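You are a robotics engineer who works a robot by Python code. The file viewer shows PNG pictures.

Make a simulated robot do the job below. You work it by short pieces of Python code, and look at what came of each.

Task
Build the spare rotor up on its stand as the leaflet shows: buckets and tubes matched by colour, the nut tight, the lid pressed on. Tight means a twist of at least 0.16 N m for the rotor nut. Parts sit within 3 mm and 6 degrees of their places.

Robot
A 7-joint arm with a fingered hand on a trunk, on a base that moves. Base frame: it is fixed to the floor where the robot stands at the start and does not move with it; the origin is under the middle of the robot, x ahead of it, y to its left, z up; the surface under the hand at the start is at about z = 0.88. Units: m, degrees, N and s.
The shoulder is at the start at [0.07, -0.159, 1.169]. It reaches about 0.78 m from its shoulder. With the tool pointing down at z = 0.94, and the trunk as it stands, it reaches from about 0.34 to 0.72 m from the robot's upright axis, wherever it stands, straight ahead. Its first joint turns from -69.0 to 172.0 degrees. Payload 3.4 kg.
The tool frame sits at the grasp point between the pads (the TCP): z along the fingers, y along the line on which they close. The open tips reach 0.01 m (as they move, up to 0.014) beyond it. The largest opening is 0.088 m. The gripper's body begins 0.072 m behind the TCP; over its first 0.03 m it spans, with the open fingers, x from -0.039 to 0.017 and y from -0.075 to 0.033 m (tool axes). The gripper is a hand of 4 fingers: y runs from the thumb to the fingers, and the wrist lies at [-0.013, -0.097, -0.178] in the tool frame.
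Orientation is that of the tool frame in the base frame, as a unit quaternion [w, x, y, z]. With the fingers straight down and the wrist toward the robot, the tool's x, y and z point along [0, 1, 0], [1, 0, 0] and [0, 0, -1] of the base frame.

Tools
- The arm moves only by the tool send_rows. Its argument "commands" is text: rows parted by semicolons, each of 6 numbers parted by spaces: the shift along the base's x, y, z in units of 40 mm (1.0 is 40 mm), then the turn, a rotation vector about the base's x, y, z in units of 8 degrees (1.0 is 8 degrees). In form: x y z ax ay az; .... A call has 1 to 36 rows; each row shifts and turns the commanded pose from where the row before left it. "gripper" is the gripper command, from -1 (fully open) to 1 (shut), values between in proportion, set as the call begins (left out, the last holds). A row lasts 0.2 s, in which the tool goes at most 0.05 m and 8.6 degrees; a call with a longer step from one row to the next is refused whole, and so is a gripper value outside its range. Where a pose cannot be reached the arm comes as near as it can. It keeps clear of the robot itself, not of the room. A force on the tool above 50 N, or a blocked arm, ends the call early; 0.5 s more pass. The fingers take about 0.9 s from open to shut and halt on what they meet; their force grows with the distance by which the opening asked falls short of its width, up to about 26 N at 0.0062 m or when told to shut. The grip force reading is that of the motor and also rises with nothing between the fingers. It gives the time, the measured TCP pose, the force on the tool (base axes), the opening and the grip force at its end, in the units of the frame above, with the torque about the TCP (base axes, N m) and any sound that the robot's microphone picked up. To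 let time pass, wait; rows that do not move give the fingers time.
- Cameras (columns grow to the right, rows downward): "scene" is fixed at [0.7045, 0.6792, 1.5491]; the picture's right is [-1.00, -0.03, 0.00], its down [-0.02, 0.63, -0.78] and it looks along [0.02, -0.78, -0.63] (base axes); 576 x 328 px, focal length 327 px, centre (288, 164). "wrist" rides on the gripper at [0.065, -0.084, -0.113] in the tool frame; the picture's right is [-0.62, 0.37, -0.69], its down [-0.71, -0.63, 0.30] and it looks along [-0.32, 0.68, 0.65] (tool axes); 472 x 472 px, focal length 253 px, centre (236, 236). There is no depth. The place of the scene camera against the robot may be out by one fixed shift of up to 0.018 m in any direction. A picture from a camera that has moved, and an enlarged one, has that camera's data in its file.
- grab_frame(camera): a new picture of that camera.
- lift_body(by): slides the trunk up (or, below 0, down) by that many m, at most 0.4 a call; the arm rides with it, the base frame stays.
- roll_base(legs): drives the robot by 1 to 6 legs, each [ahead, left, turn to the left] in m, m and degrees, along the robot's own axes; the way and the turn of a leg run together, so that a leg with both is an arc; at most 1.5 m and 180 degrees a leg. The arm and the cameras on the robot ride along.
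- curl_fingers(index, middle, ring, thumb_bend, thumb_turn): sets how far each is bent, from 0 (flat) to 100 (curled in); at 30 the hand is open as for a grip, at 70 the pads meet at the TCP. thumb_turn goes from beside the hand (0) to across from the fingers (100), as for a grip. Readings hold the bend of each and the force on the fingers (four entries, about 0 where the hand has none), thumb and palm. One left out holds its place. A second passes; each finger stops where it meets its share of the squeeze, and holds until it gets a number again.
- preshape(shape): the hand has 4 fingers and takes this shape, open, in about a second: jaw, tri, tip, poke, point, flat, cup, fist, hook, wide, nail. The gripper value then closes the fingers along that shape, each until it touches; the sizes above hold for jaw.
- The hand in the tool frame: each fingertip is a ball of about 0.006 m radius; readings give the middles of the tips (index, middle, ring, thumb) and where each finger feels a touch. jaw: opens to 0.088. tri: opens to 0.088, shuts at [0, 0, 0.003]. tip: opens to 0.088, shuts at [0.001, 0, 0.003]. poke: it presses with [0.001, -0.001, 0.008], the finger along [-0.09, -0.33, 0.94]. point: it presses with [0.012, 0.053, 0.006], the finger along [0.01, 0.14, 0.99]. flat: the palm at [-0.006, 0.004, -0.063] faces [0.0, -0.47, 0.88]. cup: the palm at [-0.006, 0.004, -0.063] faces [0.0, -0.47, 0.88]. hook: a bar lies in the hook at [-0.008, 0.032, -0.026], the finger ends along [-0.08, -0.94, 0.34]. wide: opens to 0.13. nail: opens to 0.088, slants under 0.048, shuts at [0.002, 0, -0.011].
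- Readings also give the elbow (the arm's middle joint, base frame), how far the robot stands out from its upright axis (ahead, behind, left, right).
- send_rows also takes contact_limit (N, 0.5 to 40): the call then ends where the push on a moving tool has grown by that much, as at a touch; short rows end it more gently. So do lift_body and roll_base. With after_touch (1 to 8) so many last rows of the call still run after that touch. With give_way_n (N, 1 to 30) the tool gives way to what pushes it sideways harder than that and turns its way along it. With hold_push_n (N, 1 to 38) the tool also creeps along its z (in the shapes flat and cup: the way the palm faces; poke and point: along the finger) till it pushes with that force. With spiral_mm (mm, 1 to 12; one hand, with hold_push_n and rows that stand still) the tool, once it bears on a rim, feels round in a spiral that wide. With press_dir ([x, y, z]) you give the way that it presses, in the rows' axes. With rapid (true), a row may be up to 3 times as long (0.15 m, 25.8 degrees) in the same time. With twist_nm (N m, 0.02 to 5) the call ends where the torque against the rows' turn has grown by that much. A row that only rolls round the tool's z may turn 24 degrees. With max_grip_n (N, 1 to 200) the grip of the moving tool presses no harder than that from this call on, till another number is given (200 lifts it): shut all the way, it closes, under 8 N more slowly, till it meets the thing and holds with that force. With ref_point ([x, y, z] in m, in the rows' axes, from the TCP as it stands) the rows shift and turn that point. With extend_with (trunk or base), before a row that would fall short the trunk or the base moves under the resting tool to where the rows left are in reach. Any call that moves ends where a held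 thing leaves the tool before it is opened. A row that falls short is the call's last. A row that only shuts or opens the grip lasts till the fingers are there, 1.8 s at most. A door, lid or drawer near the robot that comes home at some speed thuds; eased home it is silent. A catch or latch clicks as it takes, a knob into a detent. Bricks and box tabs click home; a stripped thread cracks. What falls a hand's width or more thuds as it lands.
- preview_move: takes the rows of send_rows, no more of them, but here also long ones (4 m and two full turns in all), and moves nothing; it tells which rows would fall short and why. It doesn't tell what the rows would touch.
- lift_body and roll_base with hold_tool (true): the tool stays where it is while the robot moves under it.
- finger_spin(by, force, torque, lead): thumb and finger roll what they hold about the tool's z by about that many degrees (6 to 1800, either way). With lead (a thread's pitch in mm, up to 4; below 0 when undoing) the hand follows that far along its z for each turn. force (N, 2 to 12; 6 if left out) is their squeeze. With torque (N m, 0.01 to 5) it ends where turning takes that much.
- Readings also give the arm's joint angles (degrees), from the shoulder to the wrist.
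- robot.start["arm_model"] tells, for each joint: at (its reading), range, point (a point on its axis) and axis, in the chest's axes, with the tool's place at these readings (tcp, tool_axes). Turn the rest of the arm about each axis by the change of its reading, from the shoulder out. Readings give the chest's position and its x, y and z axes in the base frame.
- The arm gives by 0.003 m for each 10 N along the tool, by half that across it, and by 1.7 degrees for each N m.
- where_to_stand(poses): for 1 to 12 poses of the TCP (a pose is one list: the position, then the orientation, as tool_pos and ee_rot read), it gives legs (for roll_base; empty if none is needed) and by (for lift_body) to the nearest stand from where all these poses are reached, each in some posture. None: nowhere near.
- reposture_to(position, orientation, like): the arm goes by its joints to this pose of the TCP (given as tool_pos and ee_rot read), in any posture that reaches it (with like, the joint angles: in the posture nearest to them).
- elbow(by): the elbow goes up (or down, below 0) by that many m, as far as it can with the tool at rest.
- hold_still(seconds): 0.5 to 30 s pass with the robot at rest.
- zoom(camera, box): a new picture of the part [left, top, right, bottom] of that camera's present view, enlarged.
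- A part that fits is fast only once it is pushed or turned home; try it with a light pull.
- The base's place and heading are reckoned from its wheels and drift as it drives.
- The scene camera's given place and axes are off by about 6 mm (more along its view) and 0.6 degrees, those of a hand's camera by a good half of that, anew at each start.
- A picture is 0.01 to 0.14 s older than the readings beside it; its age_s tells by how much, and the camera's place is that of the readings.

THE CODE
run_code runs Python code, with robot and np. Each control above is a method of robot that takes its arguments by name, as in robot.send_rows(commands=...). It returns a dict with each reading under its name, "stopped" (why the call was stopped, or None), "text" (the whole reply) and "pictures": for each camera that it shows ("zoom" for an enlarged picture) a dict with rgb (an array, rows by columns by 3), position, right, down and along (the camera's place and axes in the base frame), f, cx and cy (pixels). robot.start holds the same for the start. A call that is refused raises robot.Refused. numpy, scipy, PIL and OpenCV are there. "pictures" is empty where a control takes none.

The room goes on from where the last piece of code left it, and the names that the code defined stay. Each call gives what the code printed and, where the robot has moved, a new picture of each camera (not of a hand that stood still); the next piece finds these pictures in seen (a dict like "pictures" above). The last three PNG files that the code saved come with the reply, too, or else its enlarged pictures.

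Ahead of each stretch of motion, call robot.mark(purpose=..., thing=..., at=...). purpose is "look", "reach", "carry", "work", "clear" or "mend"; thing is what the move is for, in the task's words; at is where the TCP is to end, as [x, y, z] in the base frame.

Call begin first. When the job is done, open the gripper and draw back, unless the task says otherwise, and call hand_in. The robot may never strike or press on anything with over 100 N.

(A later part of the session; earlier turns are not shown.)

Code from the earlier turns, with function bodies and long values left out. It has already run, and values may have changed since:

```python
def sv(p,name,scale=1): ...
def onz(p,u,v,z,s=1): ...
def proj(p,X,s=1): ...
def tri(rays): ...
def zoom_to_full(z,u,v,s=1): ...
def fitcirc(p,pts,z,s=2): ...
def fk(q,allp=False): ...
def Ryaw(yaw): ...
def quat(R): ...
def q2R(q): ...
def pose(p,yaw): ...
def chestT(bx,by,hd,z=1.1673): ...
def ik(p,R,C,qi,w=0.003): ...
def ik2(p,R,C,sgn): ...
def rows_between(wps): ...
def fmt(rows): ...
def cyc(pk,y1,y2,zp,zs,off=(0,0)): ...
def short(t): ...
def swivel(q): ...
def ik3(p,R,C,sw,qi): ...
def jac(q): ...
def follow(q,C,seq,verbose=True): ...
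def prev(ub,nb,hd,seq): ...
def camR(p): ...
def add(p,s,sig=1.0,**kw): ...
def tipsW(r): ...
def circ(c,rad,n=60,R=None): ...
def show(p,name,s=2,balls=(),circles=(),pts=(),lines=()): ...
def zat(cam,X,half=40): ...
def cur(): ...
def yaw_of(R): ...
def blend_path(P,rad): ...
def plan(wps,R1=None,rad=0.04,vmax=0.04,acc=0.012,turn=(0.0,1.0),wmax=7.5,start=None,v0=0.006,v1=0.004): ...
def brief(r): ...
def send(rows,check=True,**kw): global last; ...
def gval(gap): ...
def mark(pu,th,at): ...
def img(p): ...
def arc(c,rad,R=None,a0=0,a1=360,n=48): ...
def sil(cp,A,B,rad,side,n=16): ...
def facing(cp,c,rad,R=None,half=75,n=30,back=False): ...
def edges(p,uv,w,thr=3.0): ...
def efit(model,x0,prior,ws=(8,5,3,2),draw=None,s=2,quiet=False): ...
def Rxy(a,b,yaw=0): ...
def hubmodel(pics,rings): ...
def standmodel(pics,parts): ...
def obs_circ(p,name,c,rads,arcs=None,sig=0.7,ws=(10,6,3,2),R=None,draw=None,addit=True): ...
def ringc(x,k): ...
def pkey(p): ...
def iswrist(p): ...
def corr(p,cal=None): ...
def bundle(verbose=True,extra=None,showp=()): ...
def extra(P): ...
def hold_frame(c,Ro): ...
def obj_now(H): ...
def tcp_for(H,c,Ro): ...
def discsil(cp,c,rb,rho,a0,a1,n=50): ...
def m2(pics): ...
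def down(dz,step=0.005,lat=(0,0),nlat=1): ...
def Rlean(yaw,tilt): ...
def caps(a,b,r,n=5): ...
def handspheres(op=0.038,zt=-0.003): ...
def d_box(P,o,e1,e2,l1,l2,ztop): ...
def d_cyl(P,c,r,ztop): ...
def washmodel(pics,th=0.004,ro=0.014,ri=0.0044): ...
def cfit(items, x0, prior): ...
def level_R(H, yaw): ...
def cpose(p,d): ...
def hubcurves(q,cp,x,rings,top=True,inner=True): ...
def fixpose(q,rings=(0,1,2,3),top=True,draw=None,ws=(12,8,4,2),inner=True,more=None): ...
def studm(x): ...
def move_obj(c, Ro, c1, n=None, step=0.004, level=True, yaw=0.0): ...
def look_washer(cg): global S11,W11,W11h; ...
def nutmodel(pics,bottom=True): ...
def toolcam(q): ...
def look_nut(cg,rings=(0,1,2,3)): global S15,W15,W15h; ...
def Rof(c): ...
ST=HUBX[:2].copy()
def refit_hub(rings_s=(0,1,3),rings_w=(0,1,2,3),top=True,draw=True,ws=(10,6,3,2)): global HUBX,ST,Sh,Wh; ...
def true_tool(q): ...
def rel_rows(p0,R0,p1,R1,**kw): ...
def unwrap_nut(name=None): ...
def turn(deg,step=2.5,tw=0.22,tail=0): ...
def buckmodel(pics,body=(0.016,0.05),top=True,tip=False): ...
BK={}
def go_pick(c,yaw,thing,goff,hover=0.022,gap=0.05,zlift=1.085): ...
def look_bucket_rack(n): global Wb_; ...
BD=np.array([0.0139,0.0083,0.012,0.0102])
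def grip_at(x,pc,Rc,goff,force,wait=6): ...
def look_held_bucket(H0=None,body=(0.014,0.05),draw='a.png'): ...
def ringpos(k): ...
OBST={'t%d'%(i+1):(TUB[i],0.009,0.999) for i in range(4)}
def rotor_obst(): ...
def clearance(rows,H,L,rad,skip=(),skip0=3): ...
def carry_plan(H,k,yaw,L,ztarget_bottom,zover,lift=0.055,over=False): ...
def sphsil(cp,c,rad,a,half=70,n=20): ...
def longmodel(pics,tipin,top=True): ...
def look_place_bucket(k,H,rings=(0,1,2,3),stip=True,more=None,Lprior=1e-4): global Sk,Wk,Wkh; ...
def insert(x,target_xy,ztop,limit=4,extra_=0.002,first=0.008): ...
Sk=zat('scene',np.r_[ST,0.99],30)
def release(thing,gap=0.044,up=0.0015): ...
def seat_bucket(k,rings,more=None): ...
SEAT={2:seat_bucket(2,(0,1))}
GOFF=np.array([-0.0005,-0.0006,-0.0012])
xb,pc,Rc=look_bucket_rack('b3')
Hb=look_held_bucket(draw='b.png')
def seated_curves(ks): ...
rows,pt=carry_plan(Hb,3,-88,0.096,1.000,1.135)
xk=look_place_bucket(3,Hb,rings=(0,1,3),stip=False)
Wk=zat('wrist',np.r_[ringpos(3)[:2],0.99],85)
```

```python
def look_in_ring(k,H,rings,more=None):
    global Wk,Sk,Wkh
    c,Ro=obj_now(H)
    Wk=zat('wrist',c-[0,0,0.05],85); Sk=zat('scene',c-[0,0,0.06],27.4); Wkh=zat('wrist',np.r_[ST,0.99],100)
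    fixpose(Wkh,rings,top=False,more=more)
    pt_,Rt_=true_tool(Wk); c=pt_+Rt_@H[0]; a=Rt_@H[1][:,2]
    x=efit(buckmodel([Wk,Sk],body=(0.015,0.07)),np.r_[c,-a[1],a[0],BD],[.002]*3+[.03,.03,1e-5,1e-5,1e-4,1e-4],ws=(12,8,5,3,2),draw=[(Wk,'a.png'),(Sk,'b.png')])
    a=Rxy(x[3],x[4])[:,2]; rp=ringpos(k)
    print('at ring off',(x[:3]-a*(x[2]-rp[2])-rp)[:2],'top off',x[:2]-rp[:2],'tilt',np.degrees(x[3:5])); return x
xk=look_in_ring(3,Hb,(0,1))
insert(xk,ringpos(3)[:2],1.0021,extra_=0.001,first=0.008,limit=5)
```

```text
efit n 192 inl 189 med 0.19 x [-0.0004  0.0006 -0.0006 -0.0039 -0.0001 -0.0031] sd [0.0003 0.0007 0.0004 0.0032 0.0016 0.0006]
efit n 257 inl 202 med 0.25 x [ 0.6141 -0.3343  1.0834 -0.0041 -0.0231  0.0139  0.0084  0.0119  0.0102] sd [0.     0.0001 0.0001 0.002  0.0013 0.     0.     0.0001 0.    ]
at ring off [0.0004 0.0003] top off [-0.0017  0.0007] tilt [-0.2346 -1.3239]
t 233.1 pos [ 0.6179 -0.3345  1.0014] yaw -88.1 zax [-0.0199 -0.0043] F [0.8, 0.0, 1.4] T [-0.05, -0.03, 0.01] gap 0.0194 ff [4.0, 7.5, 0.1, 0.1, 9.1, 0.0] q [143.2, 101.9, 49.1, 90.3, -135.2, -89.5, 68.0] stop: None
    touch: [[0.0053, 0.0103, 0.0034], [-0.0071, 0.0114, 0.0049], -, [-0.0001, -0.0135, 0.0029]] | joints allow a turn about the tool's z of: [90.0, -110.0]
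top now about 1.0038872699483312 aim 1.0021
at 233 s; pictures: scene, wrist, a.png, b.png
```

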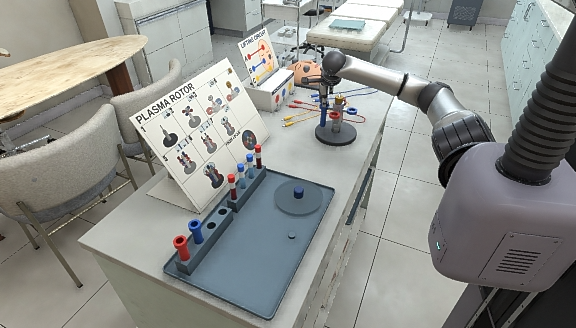

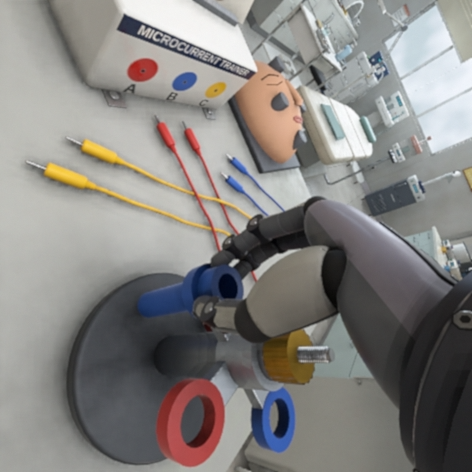

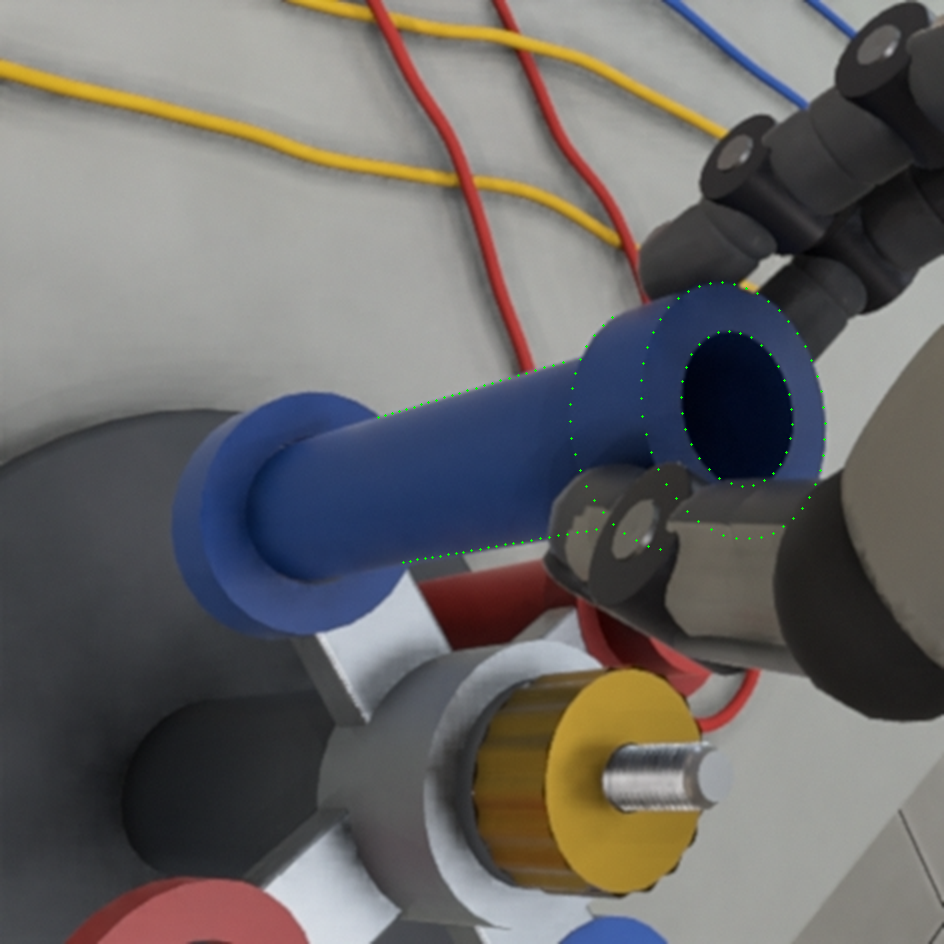

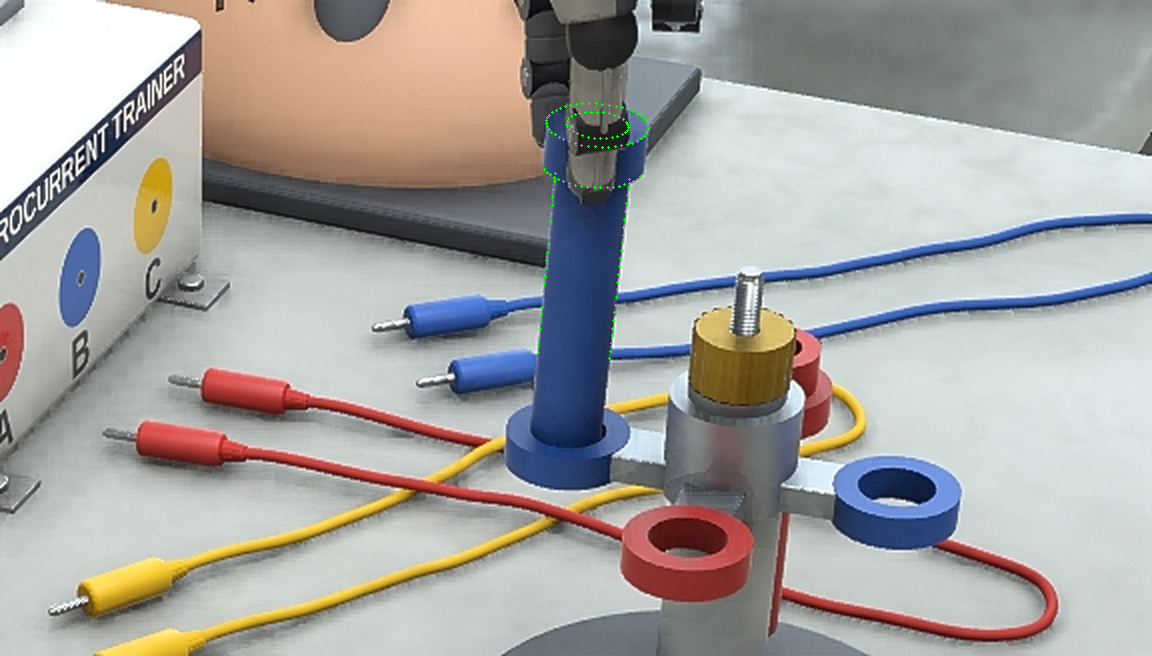

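```python
release('blue bucket',up=0.0008)
SEAT[3]=seat_bucket(3,(0,1)); OBST['B3']=(ringpos(3),0.014,1.003)
assert abs(SEAT[3][2]-1.0021)<0.0015
import shutil; shutil.copy('a.png','c.png')
t=go_pick(BK['b2'][:3],-30,'blue bucket',GOFF)
xb,pc,Rc=look_bucket_rack('b2')
assert np.linalg.norm(xb[:3]-BK['b2'][:3])<0.004
grip_at(xb,pc,Rc,GOFF,10)
Hb=look_held_bucket(draw='b.png')
```

```text
t 235.4 pos [ 0.6175 -0.3355  1.0016] yaw -88.0 zax [-0.0219 -0.0044] F [0.7, 0.2, -0.6] T [-0.02, 0.01, -0.01] gap 0.0449 ff [0.0, 0.0, 0.1, 0.0, 0.0, 0.1] q [143.2, 101.7, 48.9, 90.2, -135.0, -89.4, 68.2] stop: None
    joints allow a turn about the tool's z of: [90.0, -110.0]
efit n 187 inl 187 med 0.03 x [-0.0001 -0.0001  0.0004 -0.0011 -0.0007  0.0019] sd [0.0001 0.0002 0.0003 0.0018 0.0013 0.0006]
efit n 163 inl 154 med 0.24 x [ 0.6155 -0.3341  1.0024  0.0106 -0.0083] sd [0.0001 0.0001 0.0002 0.002  0.0015]
seat [-0.0004  0.0008  0.0003] [ 0.6101 -0.4774]
t 240.3 pos [0.9347 0.203  0.999 ] yaw -30.0 zax [-0.0069 -0.004 ] F [0.0, 0.5, 0.2] T [0.04, -0.03, 0.01] gap 0.0494 ff [0.0, 0.0, 0.0, 0.1, 0.1, 0.0] q [111.3, 17.0, 60.5, 79.9, -103.7, -68.3, 89.8] stop: None
    joints allow a turn about the tool's z of: [60.0, -120.0]
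efit n 146 inl 141 med 0.19 x [ 0.9333  0.2021  0.9801 -0.0029  0.0059  0.0139  0.0084  0.012   0.0102] sd [0.0001 0.0002 0.0002 0.0024 0.0011 0.     0.     0.0001 0.    ]
vs earlier [0.0011 0.0004 0.0001] in tool [-0.0026 -0.0024  0.0181]
t 241.4 pos [0.9318 0.2018 0.9804] yaw -30.1 zax [-0.0035 -0.002 ] F [-0.2, 0.1, 0.1] T [-0.01, 0.0, 0.03] gap 0.0494 ff [0.1, 0.1, 0.0, 0.1, 0.1, 0.0] q [110.2, 17.2, 58.9, 81.2, -105.3, -66.8, 92.2] stop: None
    joints allow a turn about the tool's z of: [60.0, -120.0]
t 243.9 pos [0.9319 0.202  0.9801] yaw -30.0 zax [-0.0059 -0.0057] F [-0.1, 0.1, -1.1] T [0.01, 0.03, 0.0] gap 0.0215 ff [4.4, 5.5, 0.0, 0.1, 9.2, 0.1] q [110.2, 17.1, 58.9, 81.2, -105.3, -66.8, 92.2] stop: None
    mean force: [0.24, -0.18, 0.04] | touch: [[0.0046, 0.0124, 0.0032], [-0.0049, 0.0129, 0.0031], -, [0.0001, -0.0141, 0.0021]] | joints allow a turn about the tool's z of: [60.0, -120.0]
[[0.007, 0.0163, 0.0034], [-0.0065, 0.0168, 0.003], [-0.0212, -0.0062, -0.053], [0.0002, -0.018, 0.0016]] 10.2
efit n 131 inl 125 med 0.21 x [0.9335 0.2027 0.9795 0.0061 0.0127 0.0139 0.0084 0.012  0.0101] sd [0.0001 0.0002 0.0002 0.0032 0.0015 0.     0.     0.0001 0.    ]
in tool [ 0.0007  0.0003 -0.001 ] axis [-0.0041  0.0099 -0.9999]
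at 244 s; pictures: scene, wrist, c.png, a.png, b.png
```

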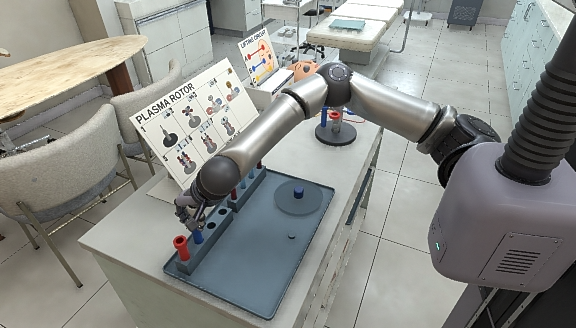

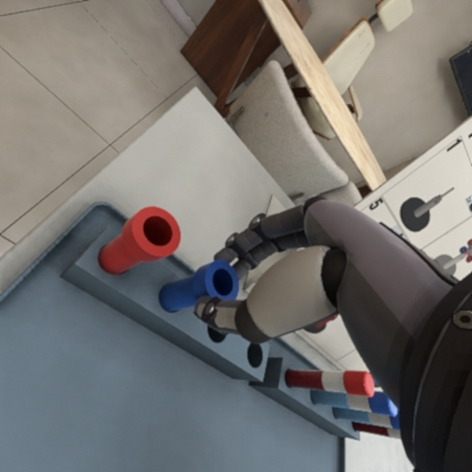

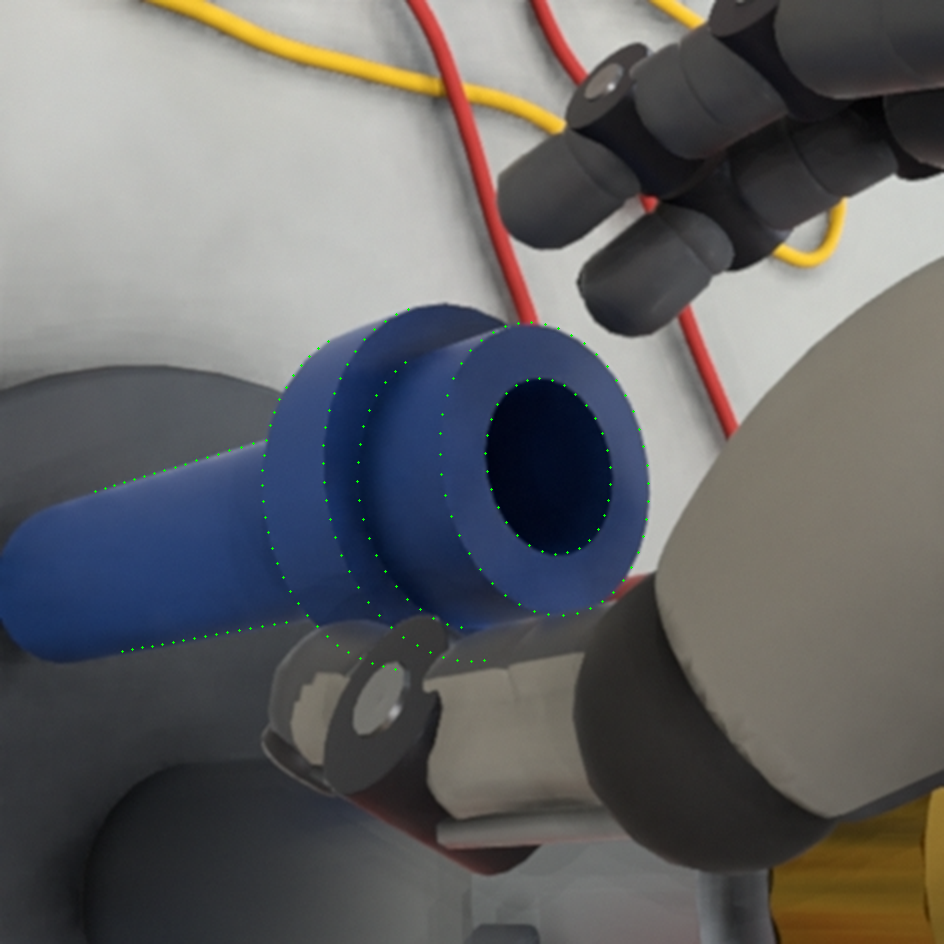

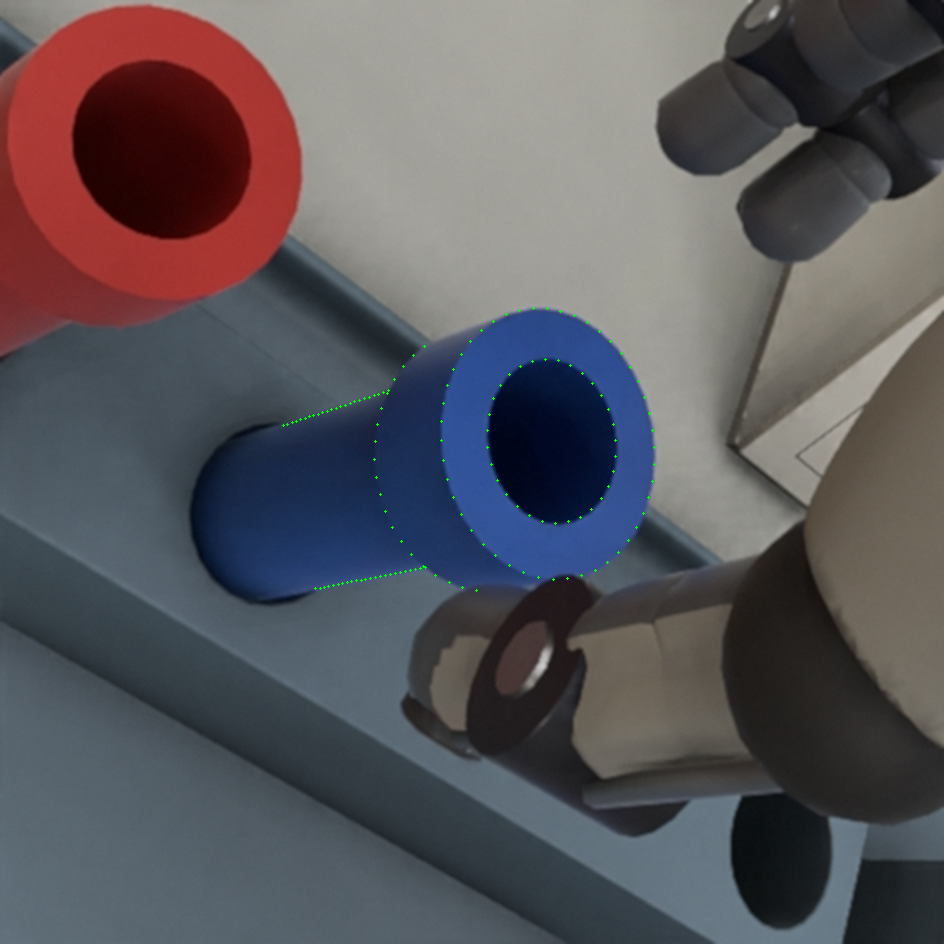

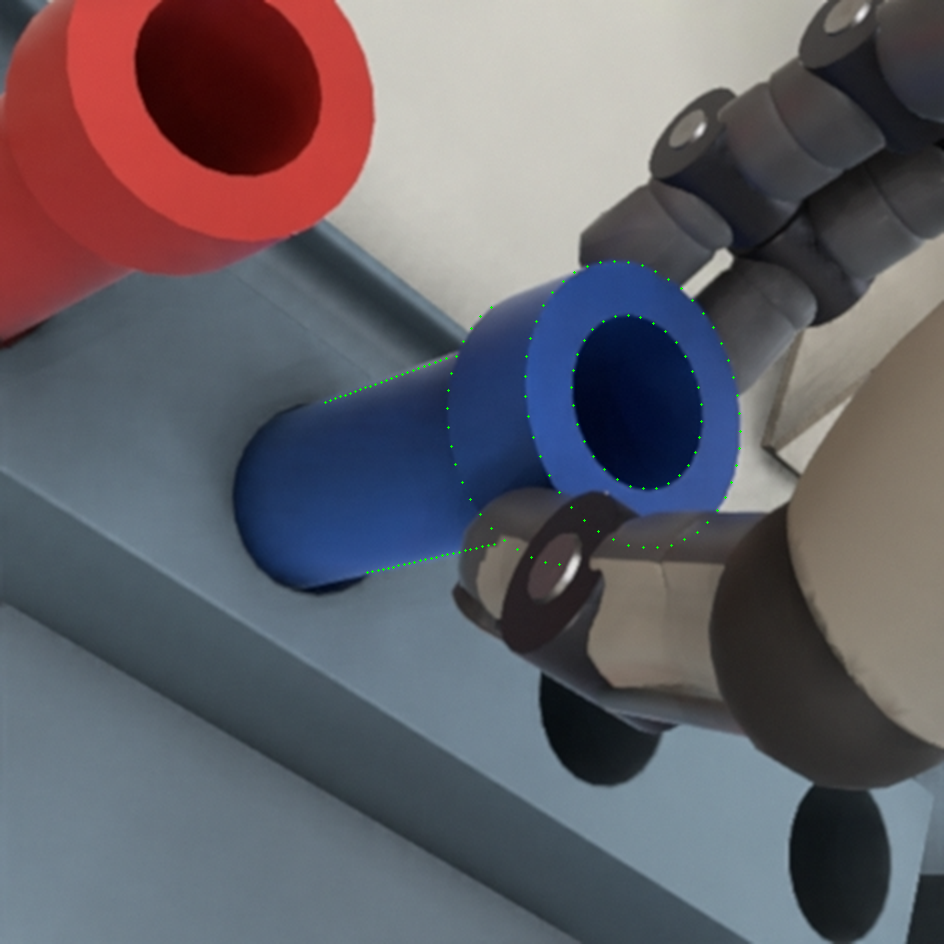

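```python
rows,pt=carry_plan(Hb,1,-90,0.096,1.000,1.135); print(len(rows),clearance(rows,Hb,0.096,0.0102,skip=('b2',)))
mark('carry','blue bucket',np.r_[pt[:2],1.0]); del OBST['b2']
send(rows)
xk=look_place_bucket(1,Hb,rings=(0,1),stip=False,more=seated_curves((3,2)))
```

```text
22 {'b1': 25, 'boss': 19, 'nut': 23}
PREVIEW would fall short: row 14, 15, 16, 17, 18, 19, 20 (row 14: joint 1, 6 at its end (1 is at the shoulder); short by 0.006 m and 1.0 degrees; another posture of the arm reaches the last pose; with extend_with the robot looks for a place from which the rows are in reach)
fingertips at the last pose, as now bent (base frame): [[0.531, -0.32, 1.093], [0.517, -0.32, 1.093], [0.503, -0.297, 1.148], [0.524, -0.286, 1.093]]
Traceback (most recent call last):
  File "code83", line 3, in <module>
    send(rows)
    ~~~~^^^^^^
  File "code25", line 43, in send
    if 'every row' not in t: print('PREVIEW',t); raise RuntimeError('short')
                                                 ^^^^^^^^^^^^^^^^^^^^^^^^^^^
RuntimeError: short
at 244 s; pictures: scene, wrist
```

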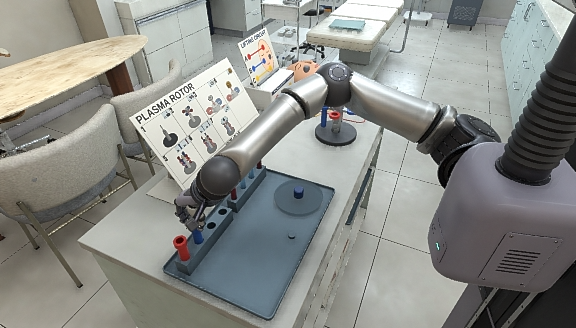

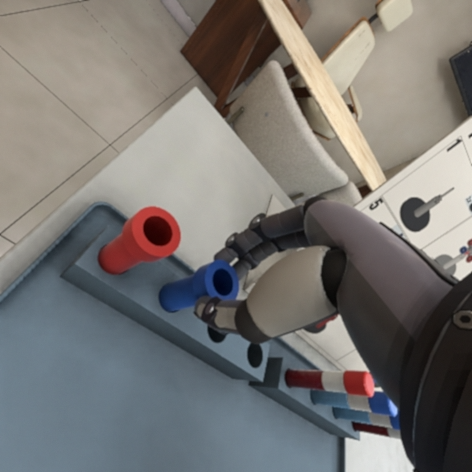

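```python
def ok(rows):
    t=robot.preview_move(commands=fmt(rows))['text']; return 'ok' if 'every row' in t else t[:150]
for yaw in (-88,-80,-74):
    for zo in (1.135,1.115):
        rows,pt=carry_plan(Hb,1,yaw,0.096,1.000,zo); print(yaw,zo,len(rows),clearance(rows,Hb,0.096,0.0102),ok(rows))
```

```text
-88 1.135 22 {'b1': 25, 'boss': 19, 'nut': 23} ok
-88 1.115 22 {'b1': 25, 'boss': 19, 'nut': 22} ok
-80 1.135 22 {'b1': 25, 'boss': 19, 'nut': 23} ok
-80 1.115 22 {'b1': 25, 'boss': 19, 'nut': 22} ok
-74 1.135 22 {'b1': 25, 'boss': 19, 'nut': 23} ok
-74 1.115 22 {'b1': 25, 'boss': 19, 'nut': 22} ok
at 244 s; pictures: scene, wrist
```

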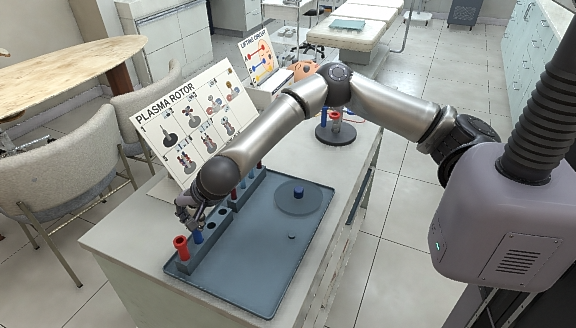

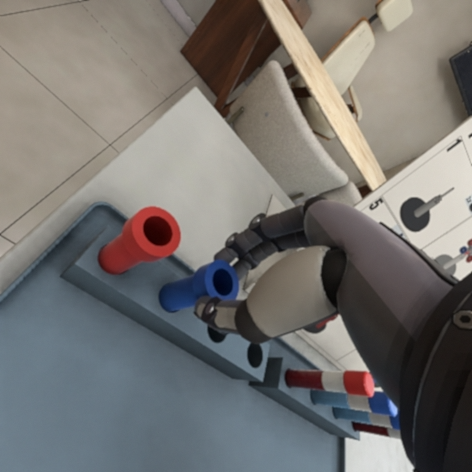

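```python
rows,pt=carry_plan(Hb,1,-82,0.096,1.000,1.12)
send(rows)
xk=look_place_bucket(1,Hb,rings=(0,1),stip=False,more=seated_curves((3,)))
```

```text
t 249.5 pos [ 0.5236 -0.3038  1.0956] yaw -81.6 zax [ 0.001 -0.014] F [0.2, 0.5, -0.3] T [-0.05, -0.01, 0.01] gap 0.0216 ff [4.7, 4.9, 0.0, 0.0, 8.6, 0.0] q [134.7, 115.2, 83.3, 107.3, -134.2, -105.9, 47.8] stop: None
    touch: [[0.0058, 0.0139, 0.0033], [-0.0062, 0.0121, 0.0025], -, [-0.0005, -0.0137, 0.0021]] | joints allow a turn about the tool's z of: [30.0, -120.0]
efit n 246 inl 237 med 0.22 x [-0.0015  0.0018 -0.0006 -0.0054 -0.0007  0.0025] sd [0.0004 0.0007 0.0004 0.0032 0.0016 0.0007]
efit n 286 inl 253 med 0.17 x [ 0.5246 -0.3044  1.0959 -0.0073 -0.0317  0.0141  0.0085  0.012   0.0103  0.1015] sd [0.     0.0001 0.0001 0.0009 0.0007 0.     0.     0.0001 0.     0.0001]
tip off [ 0.0029 -0.0017  0.0044] top off [-0.0004 -0.001 ] tilt [-0.4175 -1.8171]
at 249 s; pictures: scene, wrist, c.png, a.png, b.png
```

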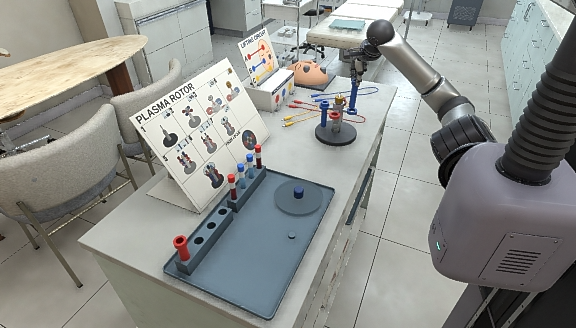

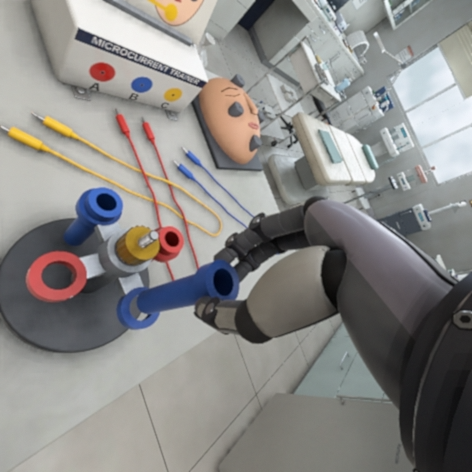

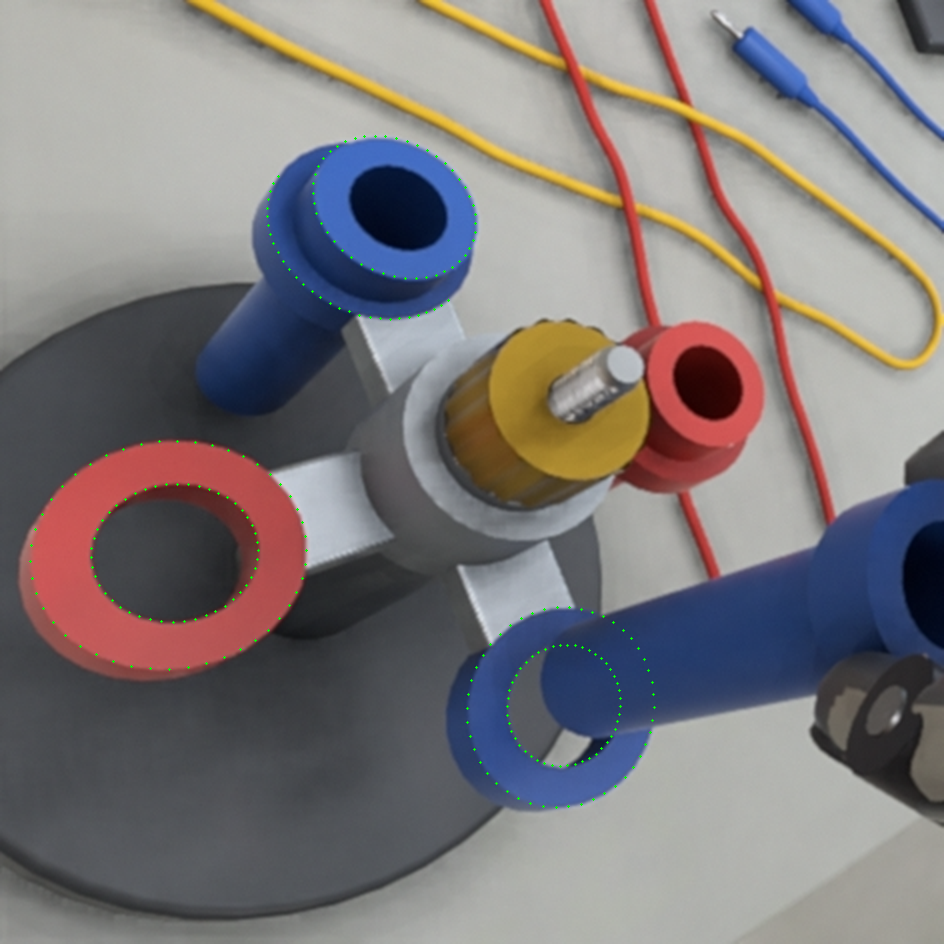

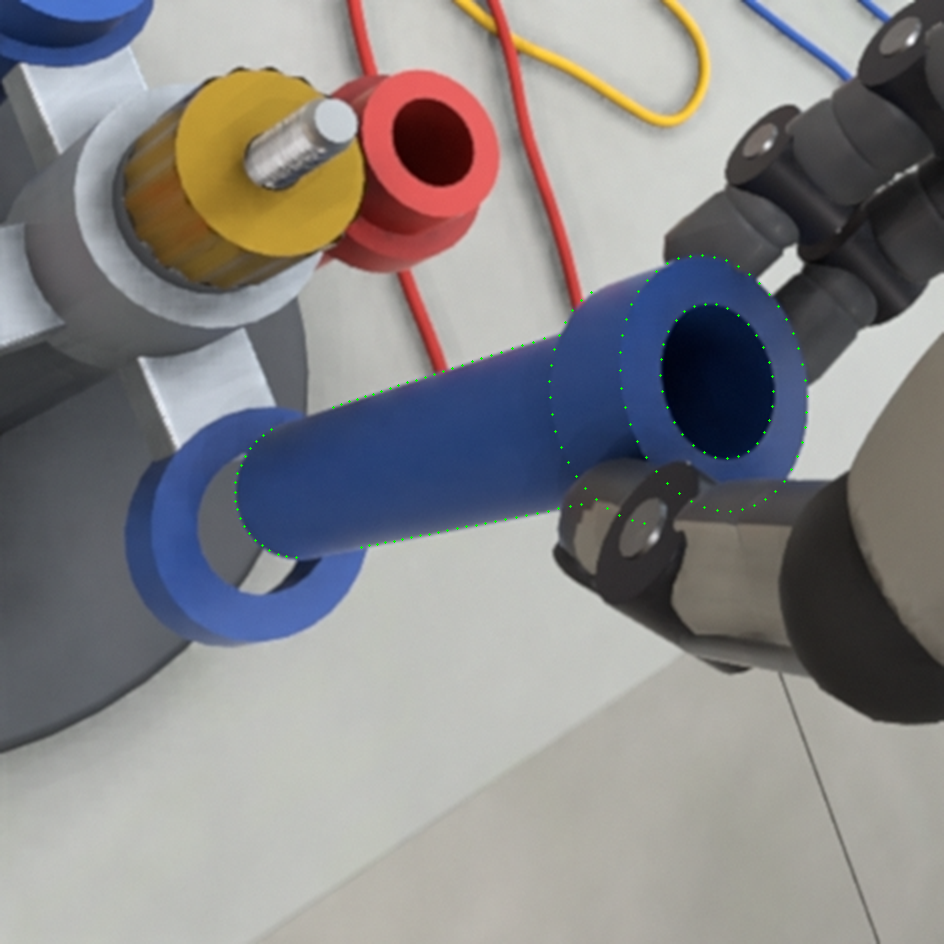

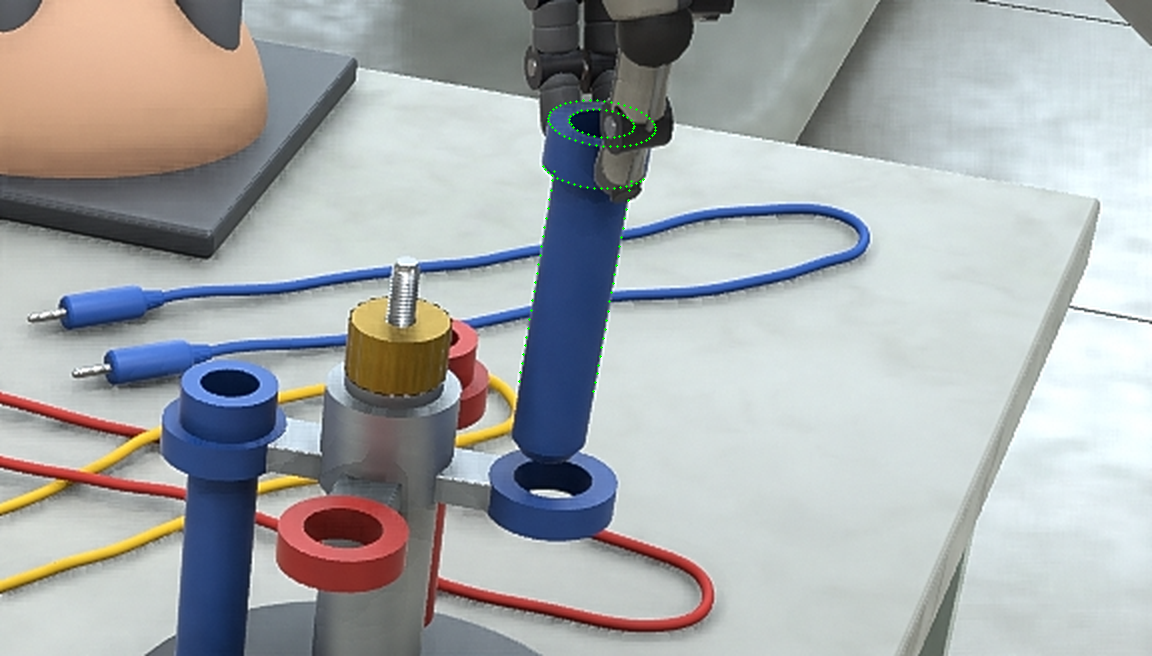

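```python
def insert(x,target_xy,ztop,limit=5,extra_=0.001,first=0.006,slow=0.010):
    Ro=Rxy(x[3],x[4]); r1=move_obj(x[:3],Ro,np.r_[target_xy,x[2]-first],n=2)
    dz=x[2]-first-ztop-slow
    rows=np.vstack([r1]+([down(slow,step=0.0034)] if slow else [])+[down(dz-0.004,step=0.005),down(0.004+extra_,step=0.0025)])
    p0=cur()[0]; send(rows,contact_limit=limit); zt=x[2]+cur()[0][2]-p0[2]; print('top now about',zt,'aim',ztop); return zt
zt=insert(xk,ringpos(1)[:2],1.0021)
Wk=zat('wrist',np.r_[ringpos(1)[:2],0.99],85); sv(Wk,'a.png',2)
```

```text
t 254.8 pos [ 0.5245 -0.3025  1.0012] yaw -81.6 zax [-0.0276 -0.006 ] F [0.8, -0.1, 1.6] T [-0.02, -0.03, -0.01] gap 0.0211 ff [5.6, 6.4, 0.1, 0.0, 9.3, 0.0] q [130.3, 123.1, 72.0, 110.4, -137.7, -93.7, 53.8] stop: None
    touch: [[0.0053, 0.013, 0.003], [-0.0049, 0.0121, 0.0046], -, [-0.001, -0.0138, 0.0019]] | joints allow a turn about the tool's z of: [50.0, -190.0]
top now about 1.001502879845962 aim 1.0021
at 255 s; pictures: scene, wrist, a.png
```

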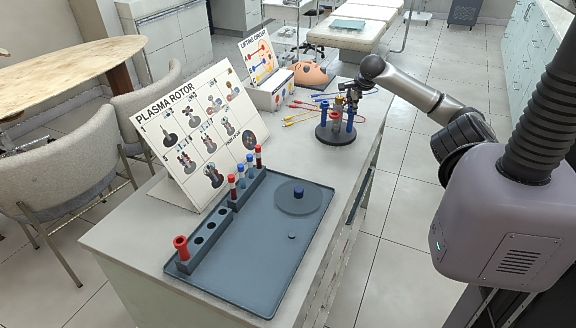

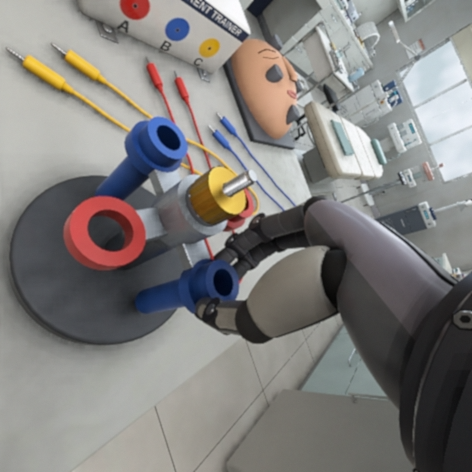

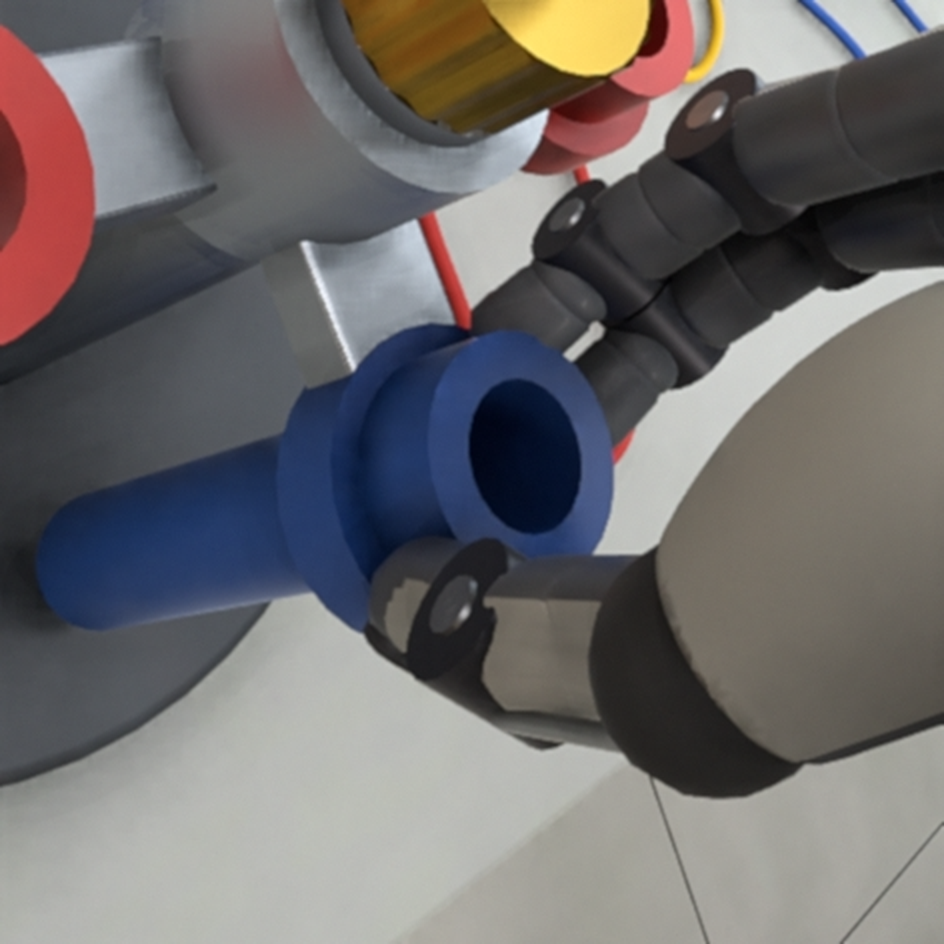

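```python
release('blue bucket',up=0.0008,gap=0.042)
SEAT[1]=seat_bucket(1,(0,),more=seated_curves((3,))); OBST['B1']=(ringpos(1),0.014,1.003)
assert abs(SEAT[1][2]-1.0021)<0.002
shutil.copy('a.png','c.png')
t=go_pick(BK['b1'][:3],-20,'red bucket',GOFF,gap=0.046,zlift=1.075)
xb,pc,Rc=look_bucket_rack('b1')
assert np.linalg.norm(xb[:3]-BK['b1'][:3])<0.004
grip_at(xb,pc,Rc,GOFF,10)
Hb=look_held_bucket(draw='b.png')
```

```text
t 256.5 pos [ 0.5235 -0.3022  1.0006] yaw -81.6 zax [-0.0278 -0.004 ] F [-0.3, 1.0, 0.8] T [0.0, 0.02, 0.01] gap 0.0431 ff [0.0, 0.0, 0.0, 0.0, 0.0, 0.0] q [130.3, 123.3, 72.0, 110.5, -137.7, -93.7, 53.8] stop: None
    joints allow a turn about the tool's z of: [50.0, -190.0]
efit n 174 inl 163 med 0.23 x [-0.0006  0.0013  0.0006 -0.008  -0.0001  0.0012] sd [0.0002 0.0002 0.0003 0.0023 0.0017 0.0008]
efit n 174 inl 142 med 0.27 x [ 0.5261 -0.3035  1.0023  0.0035 -0.0014] sd [0.0001 0.0001 0.0001 0.0023 0.0012]
seat [ 0.0011 -0.0001  0.0002] [ 0.2031 -0.0826]
t 262.0 pos [0.9518 0.2472 1.0018] yaw -20.5 zax [ 0.0011 -0.0016] F [-0.1, 0.4, -1.2] T [0.0, -0.03, 0.0] gap 0.0471 ff [0.0, 0.1, 0.0, 0.0, 0.0, 0.0] q [105.6, 13.2, 68.6, 73.7, -107.6, -67.5, 80.1] stop: None
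    joints allow a turn about the tool's z of: [50.0, -100.0]
efit n 146 inl 146 med 0.08 x [0.9509 0.249  0.9803 0.0028 0.0039 0.0139 0.0084 0.012  0.0104] sd [0.0001 0.0002 0.0002 0.0024 0.0016 0.     0.     0.0001 0.    ]
vs earlier [-0.0005  0.001   0.0003] in tool [-0.0001 -0.0016  0.0199]
t 263.1 pos [0.9524 0.2479 0.9809] yaw -20.5 zax [ 0.0011 -0.0016] F [0.2, -0.9, 1.0] T [0.03, 0.0, 0.01] gap 0.0471 ff [0.0, 0.1, 0.1, 0.1, 0.0, 0.0] q [104.1, 12.8, 67.0, 73.7, -108.9, -65.7, 81.9] stop: None
    joints allow a turn about the tool's z of: [50.0, -100.0]
t 265.7 pos [0.9524 0.248  0.9809] yaw -20.5 zax [ 0.0011 -0.0016] F [1.3, 0.2, 0.2] T [-0.02, -0.02, 0.0] gap 0.0206 ff [4.3, 3.6, 0.1, 0.1, 7.5, 0.1] q [104.1, 12.8, 67.0, 73.8, -108.9, -65.7, 81.9] stop: None
    mean force: [0.18, 0.07, -0.13] | touch: [[0.0069, 0.0108, 0.004], [-0.007, 0.0113, 0.0034], -, [-0.0015, -0.0144, 0.0016]] | joints allow a turn about the tool's z of: [50.0, -100.0]
[[0.0077, 0.0147, 0.004], [-0.0076, 0.0153, 0.0034], [-0.0207, -0.0046, -0.0546], [-0.0007, -0.0185, 0.0019]] 8.6
efit n 128 inl 122 med 0.05 x [ 0.9523  0.247   0.9813 -0.0009  0.0008  0.0139  0.0084  0.0119  0.0104] sd [0.0002 0.0002 0.0003 0.0036 0.0021 0.     0.     0.0001 0.    ]
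in tool [-0.0006 -0.0012 -0.001 ] axis [ 0.0041  0.001  -1.    ]
at 266 s; pictures: scene, wrist, c.png, a.png, b.png
```

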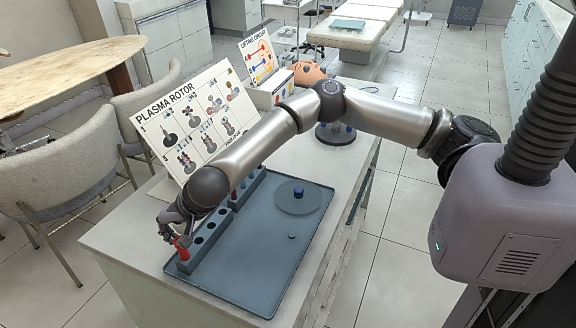

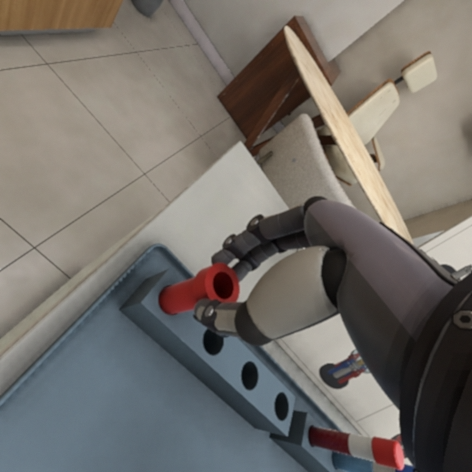

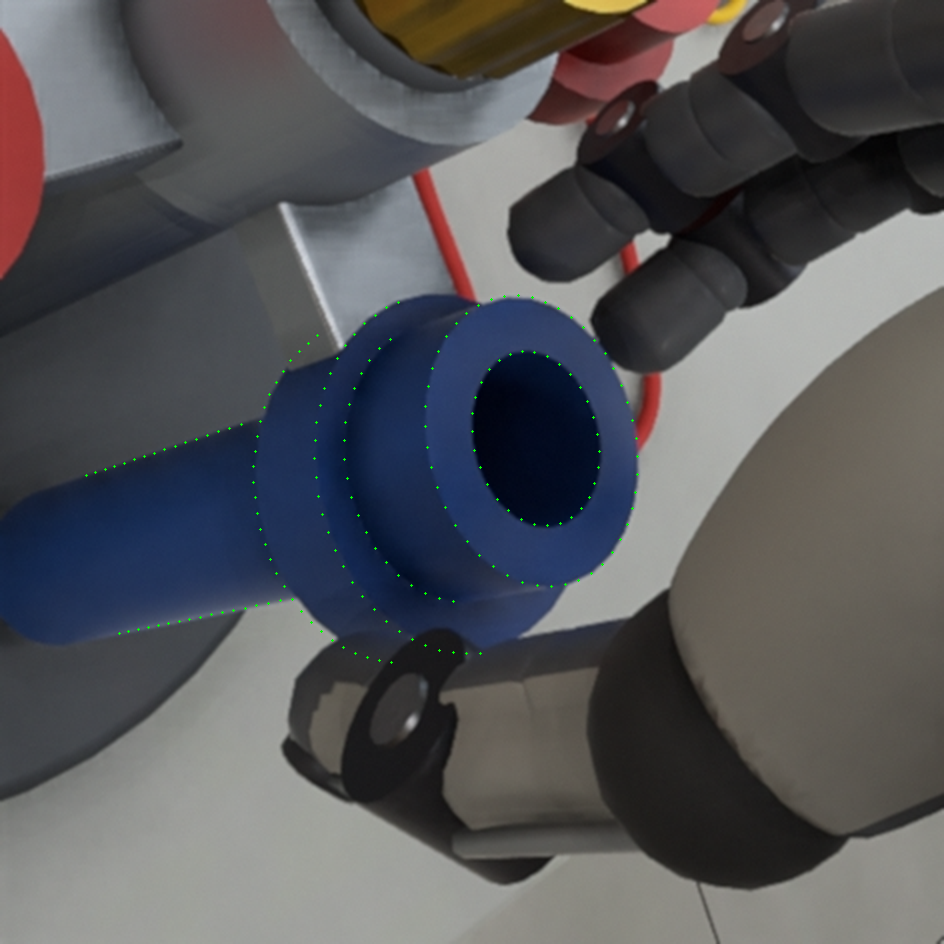

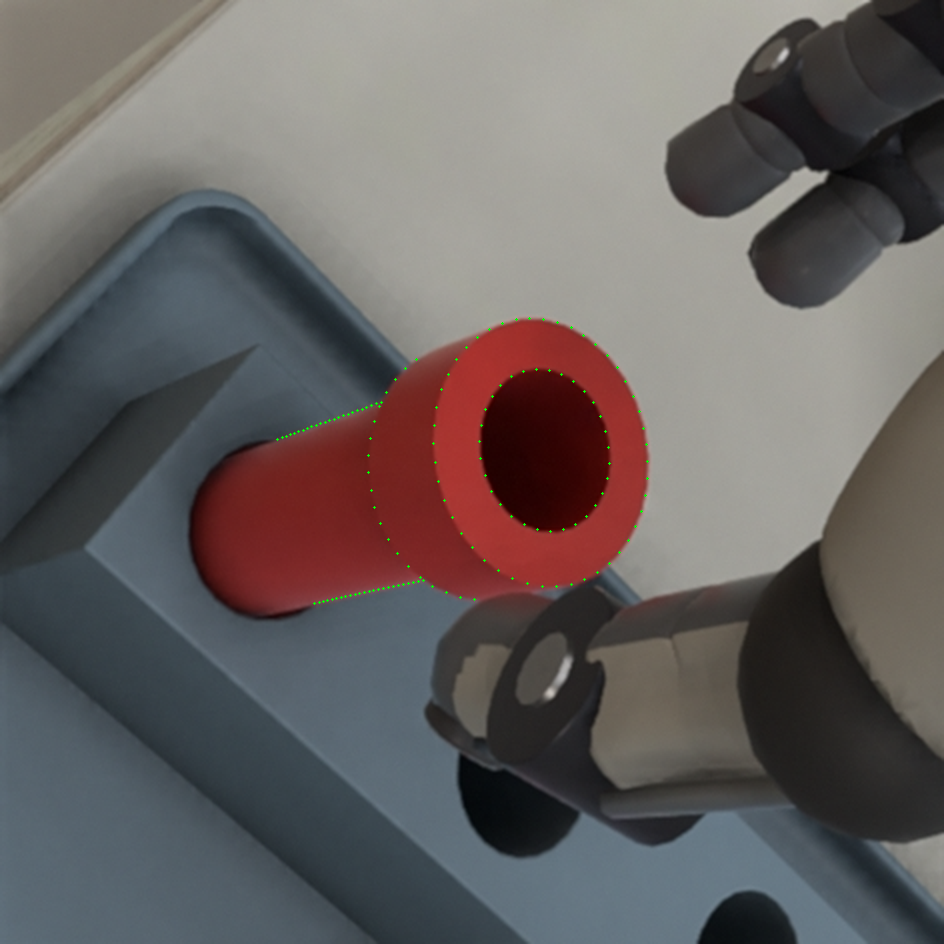

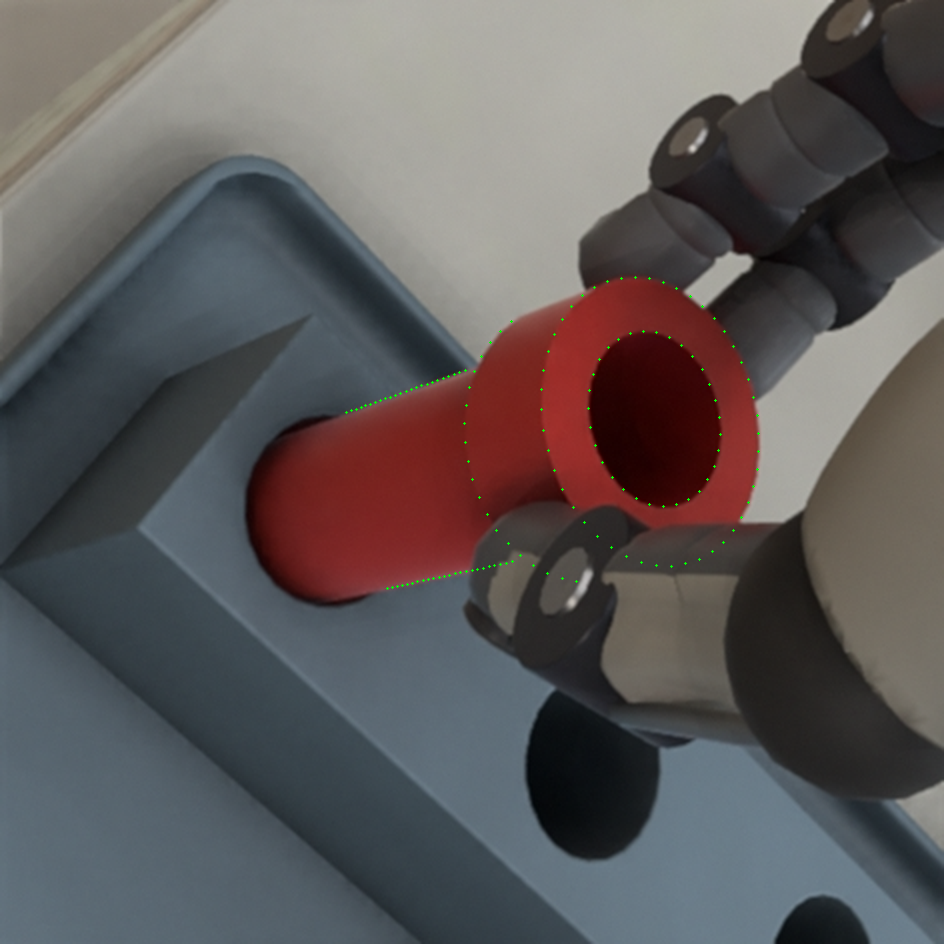

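```python
rows,pt=carry_plan(Hb,0,-2,0.096,1.000,1.13); print(len(rows),clearance(rows,Hb,0.096,0.0102,skip=('b1',)))
mark('carry','red bucket',np.r_[pt[:2],1.0]); del OBST['b1']
send(rows)
xk=look_place_bucket(0,Hb,rings=(0,),stip=False,more=seated_curves((1,2)))
```

```text
22 {'boss': 19, 'nut': 24}
t 271.3 pos [ 0.5864 -0.273   1.0945] yaw -1.5 zax [0.0015 0.0099] F [-0.2, -0.8, -0.4] T [0.0, 0.0, 0.0] gap 0.0194 ff [6.0, 3.8, 0.0, 0.1, 9.0, 0.1] q [135.2, 109.1, 82.9, 86.8, -89.3, -91.9, -26.6] stop: None
    touch: [[0.0073, 0.0113, 0.0026], [-0.0065, 0.0127, 0.0031], -, [-0.0012, -0.0149, 0.0025]] | joints allow a turn about the tool's z of: [100.0, -60.0]
efit n 229 inl 219 med 0.21 x [ 0.0003 -0.0007 -0.0001  0.0031  0.0021  0.0006] sd [0.0005 0.0003 0.0002 0.0012 0.0022 0.0006]
efit n 299 inl 255 med 0.25 x [ 0.587  -0.2741  1.0958  0.0042  0.0028  0.0139  0.0084  0.012   0.0103  0.1014] sd [0.     0.     0.0001 0.0009 0.0009 0.     0.     0.0001 0.     0.0002]
tip off [0.0006 0.0001 0.0042] top off [ 0.0008 -0.0003] tilt [0.2423 0.1586]
at 271 s; pictures: scene, wrist, c.png, a.png, b.png
```

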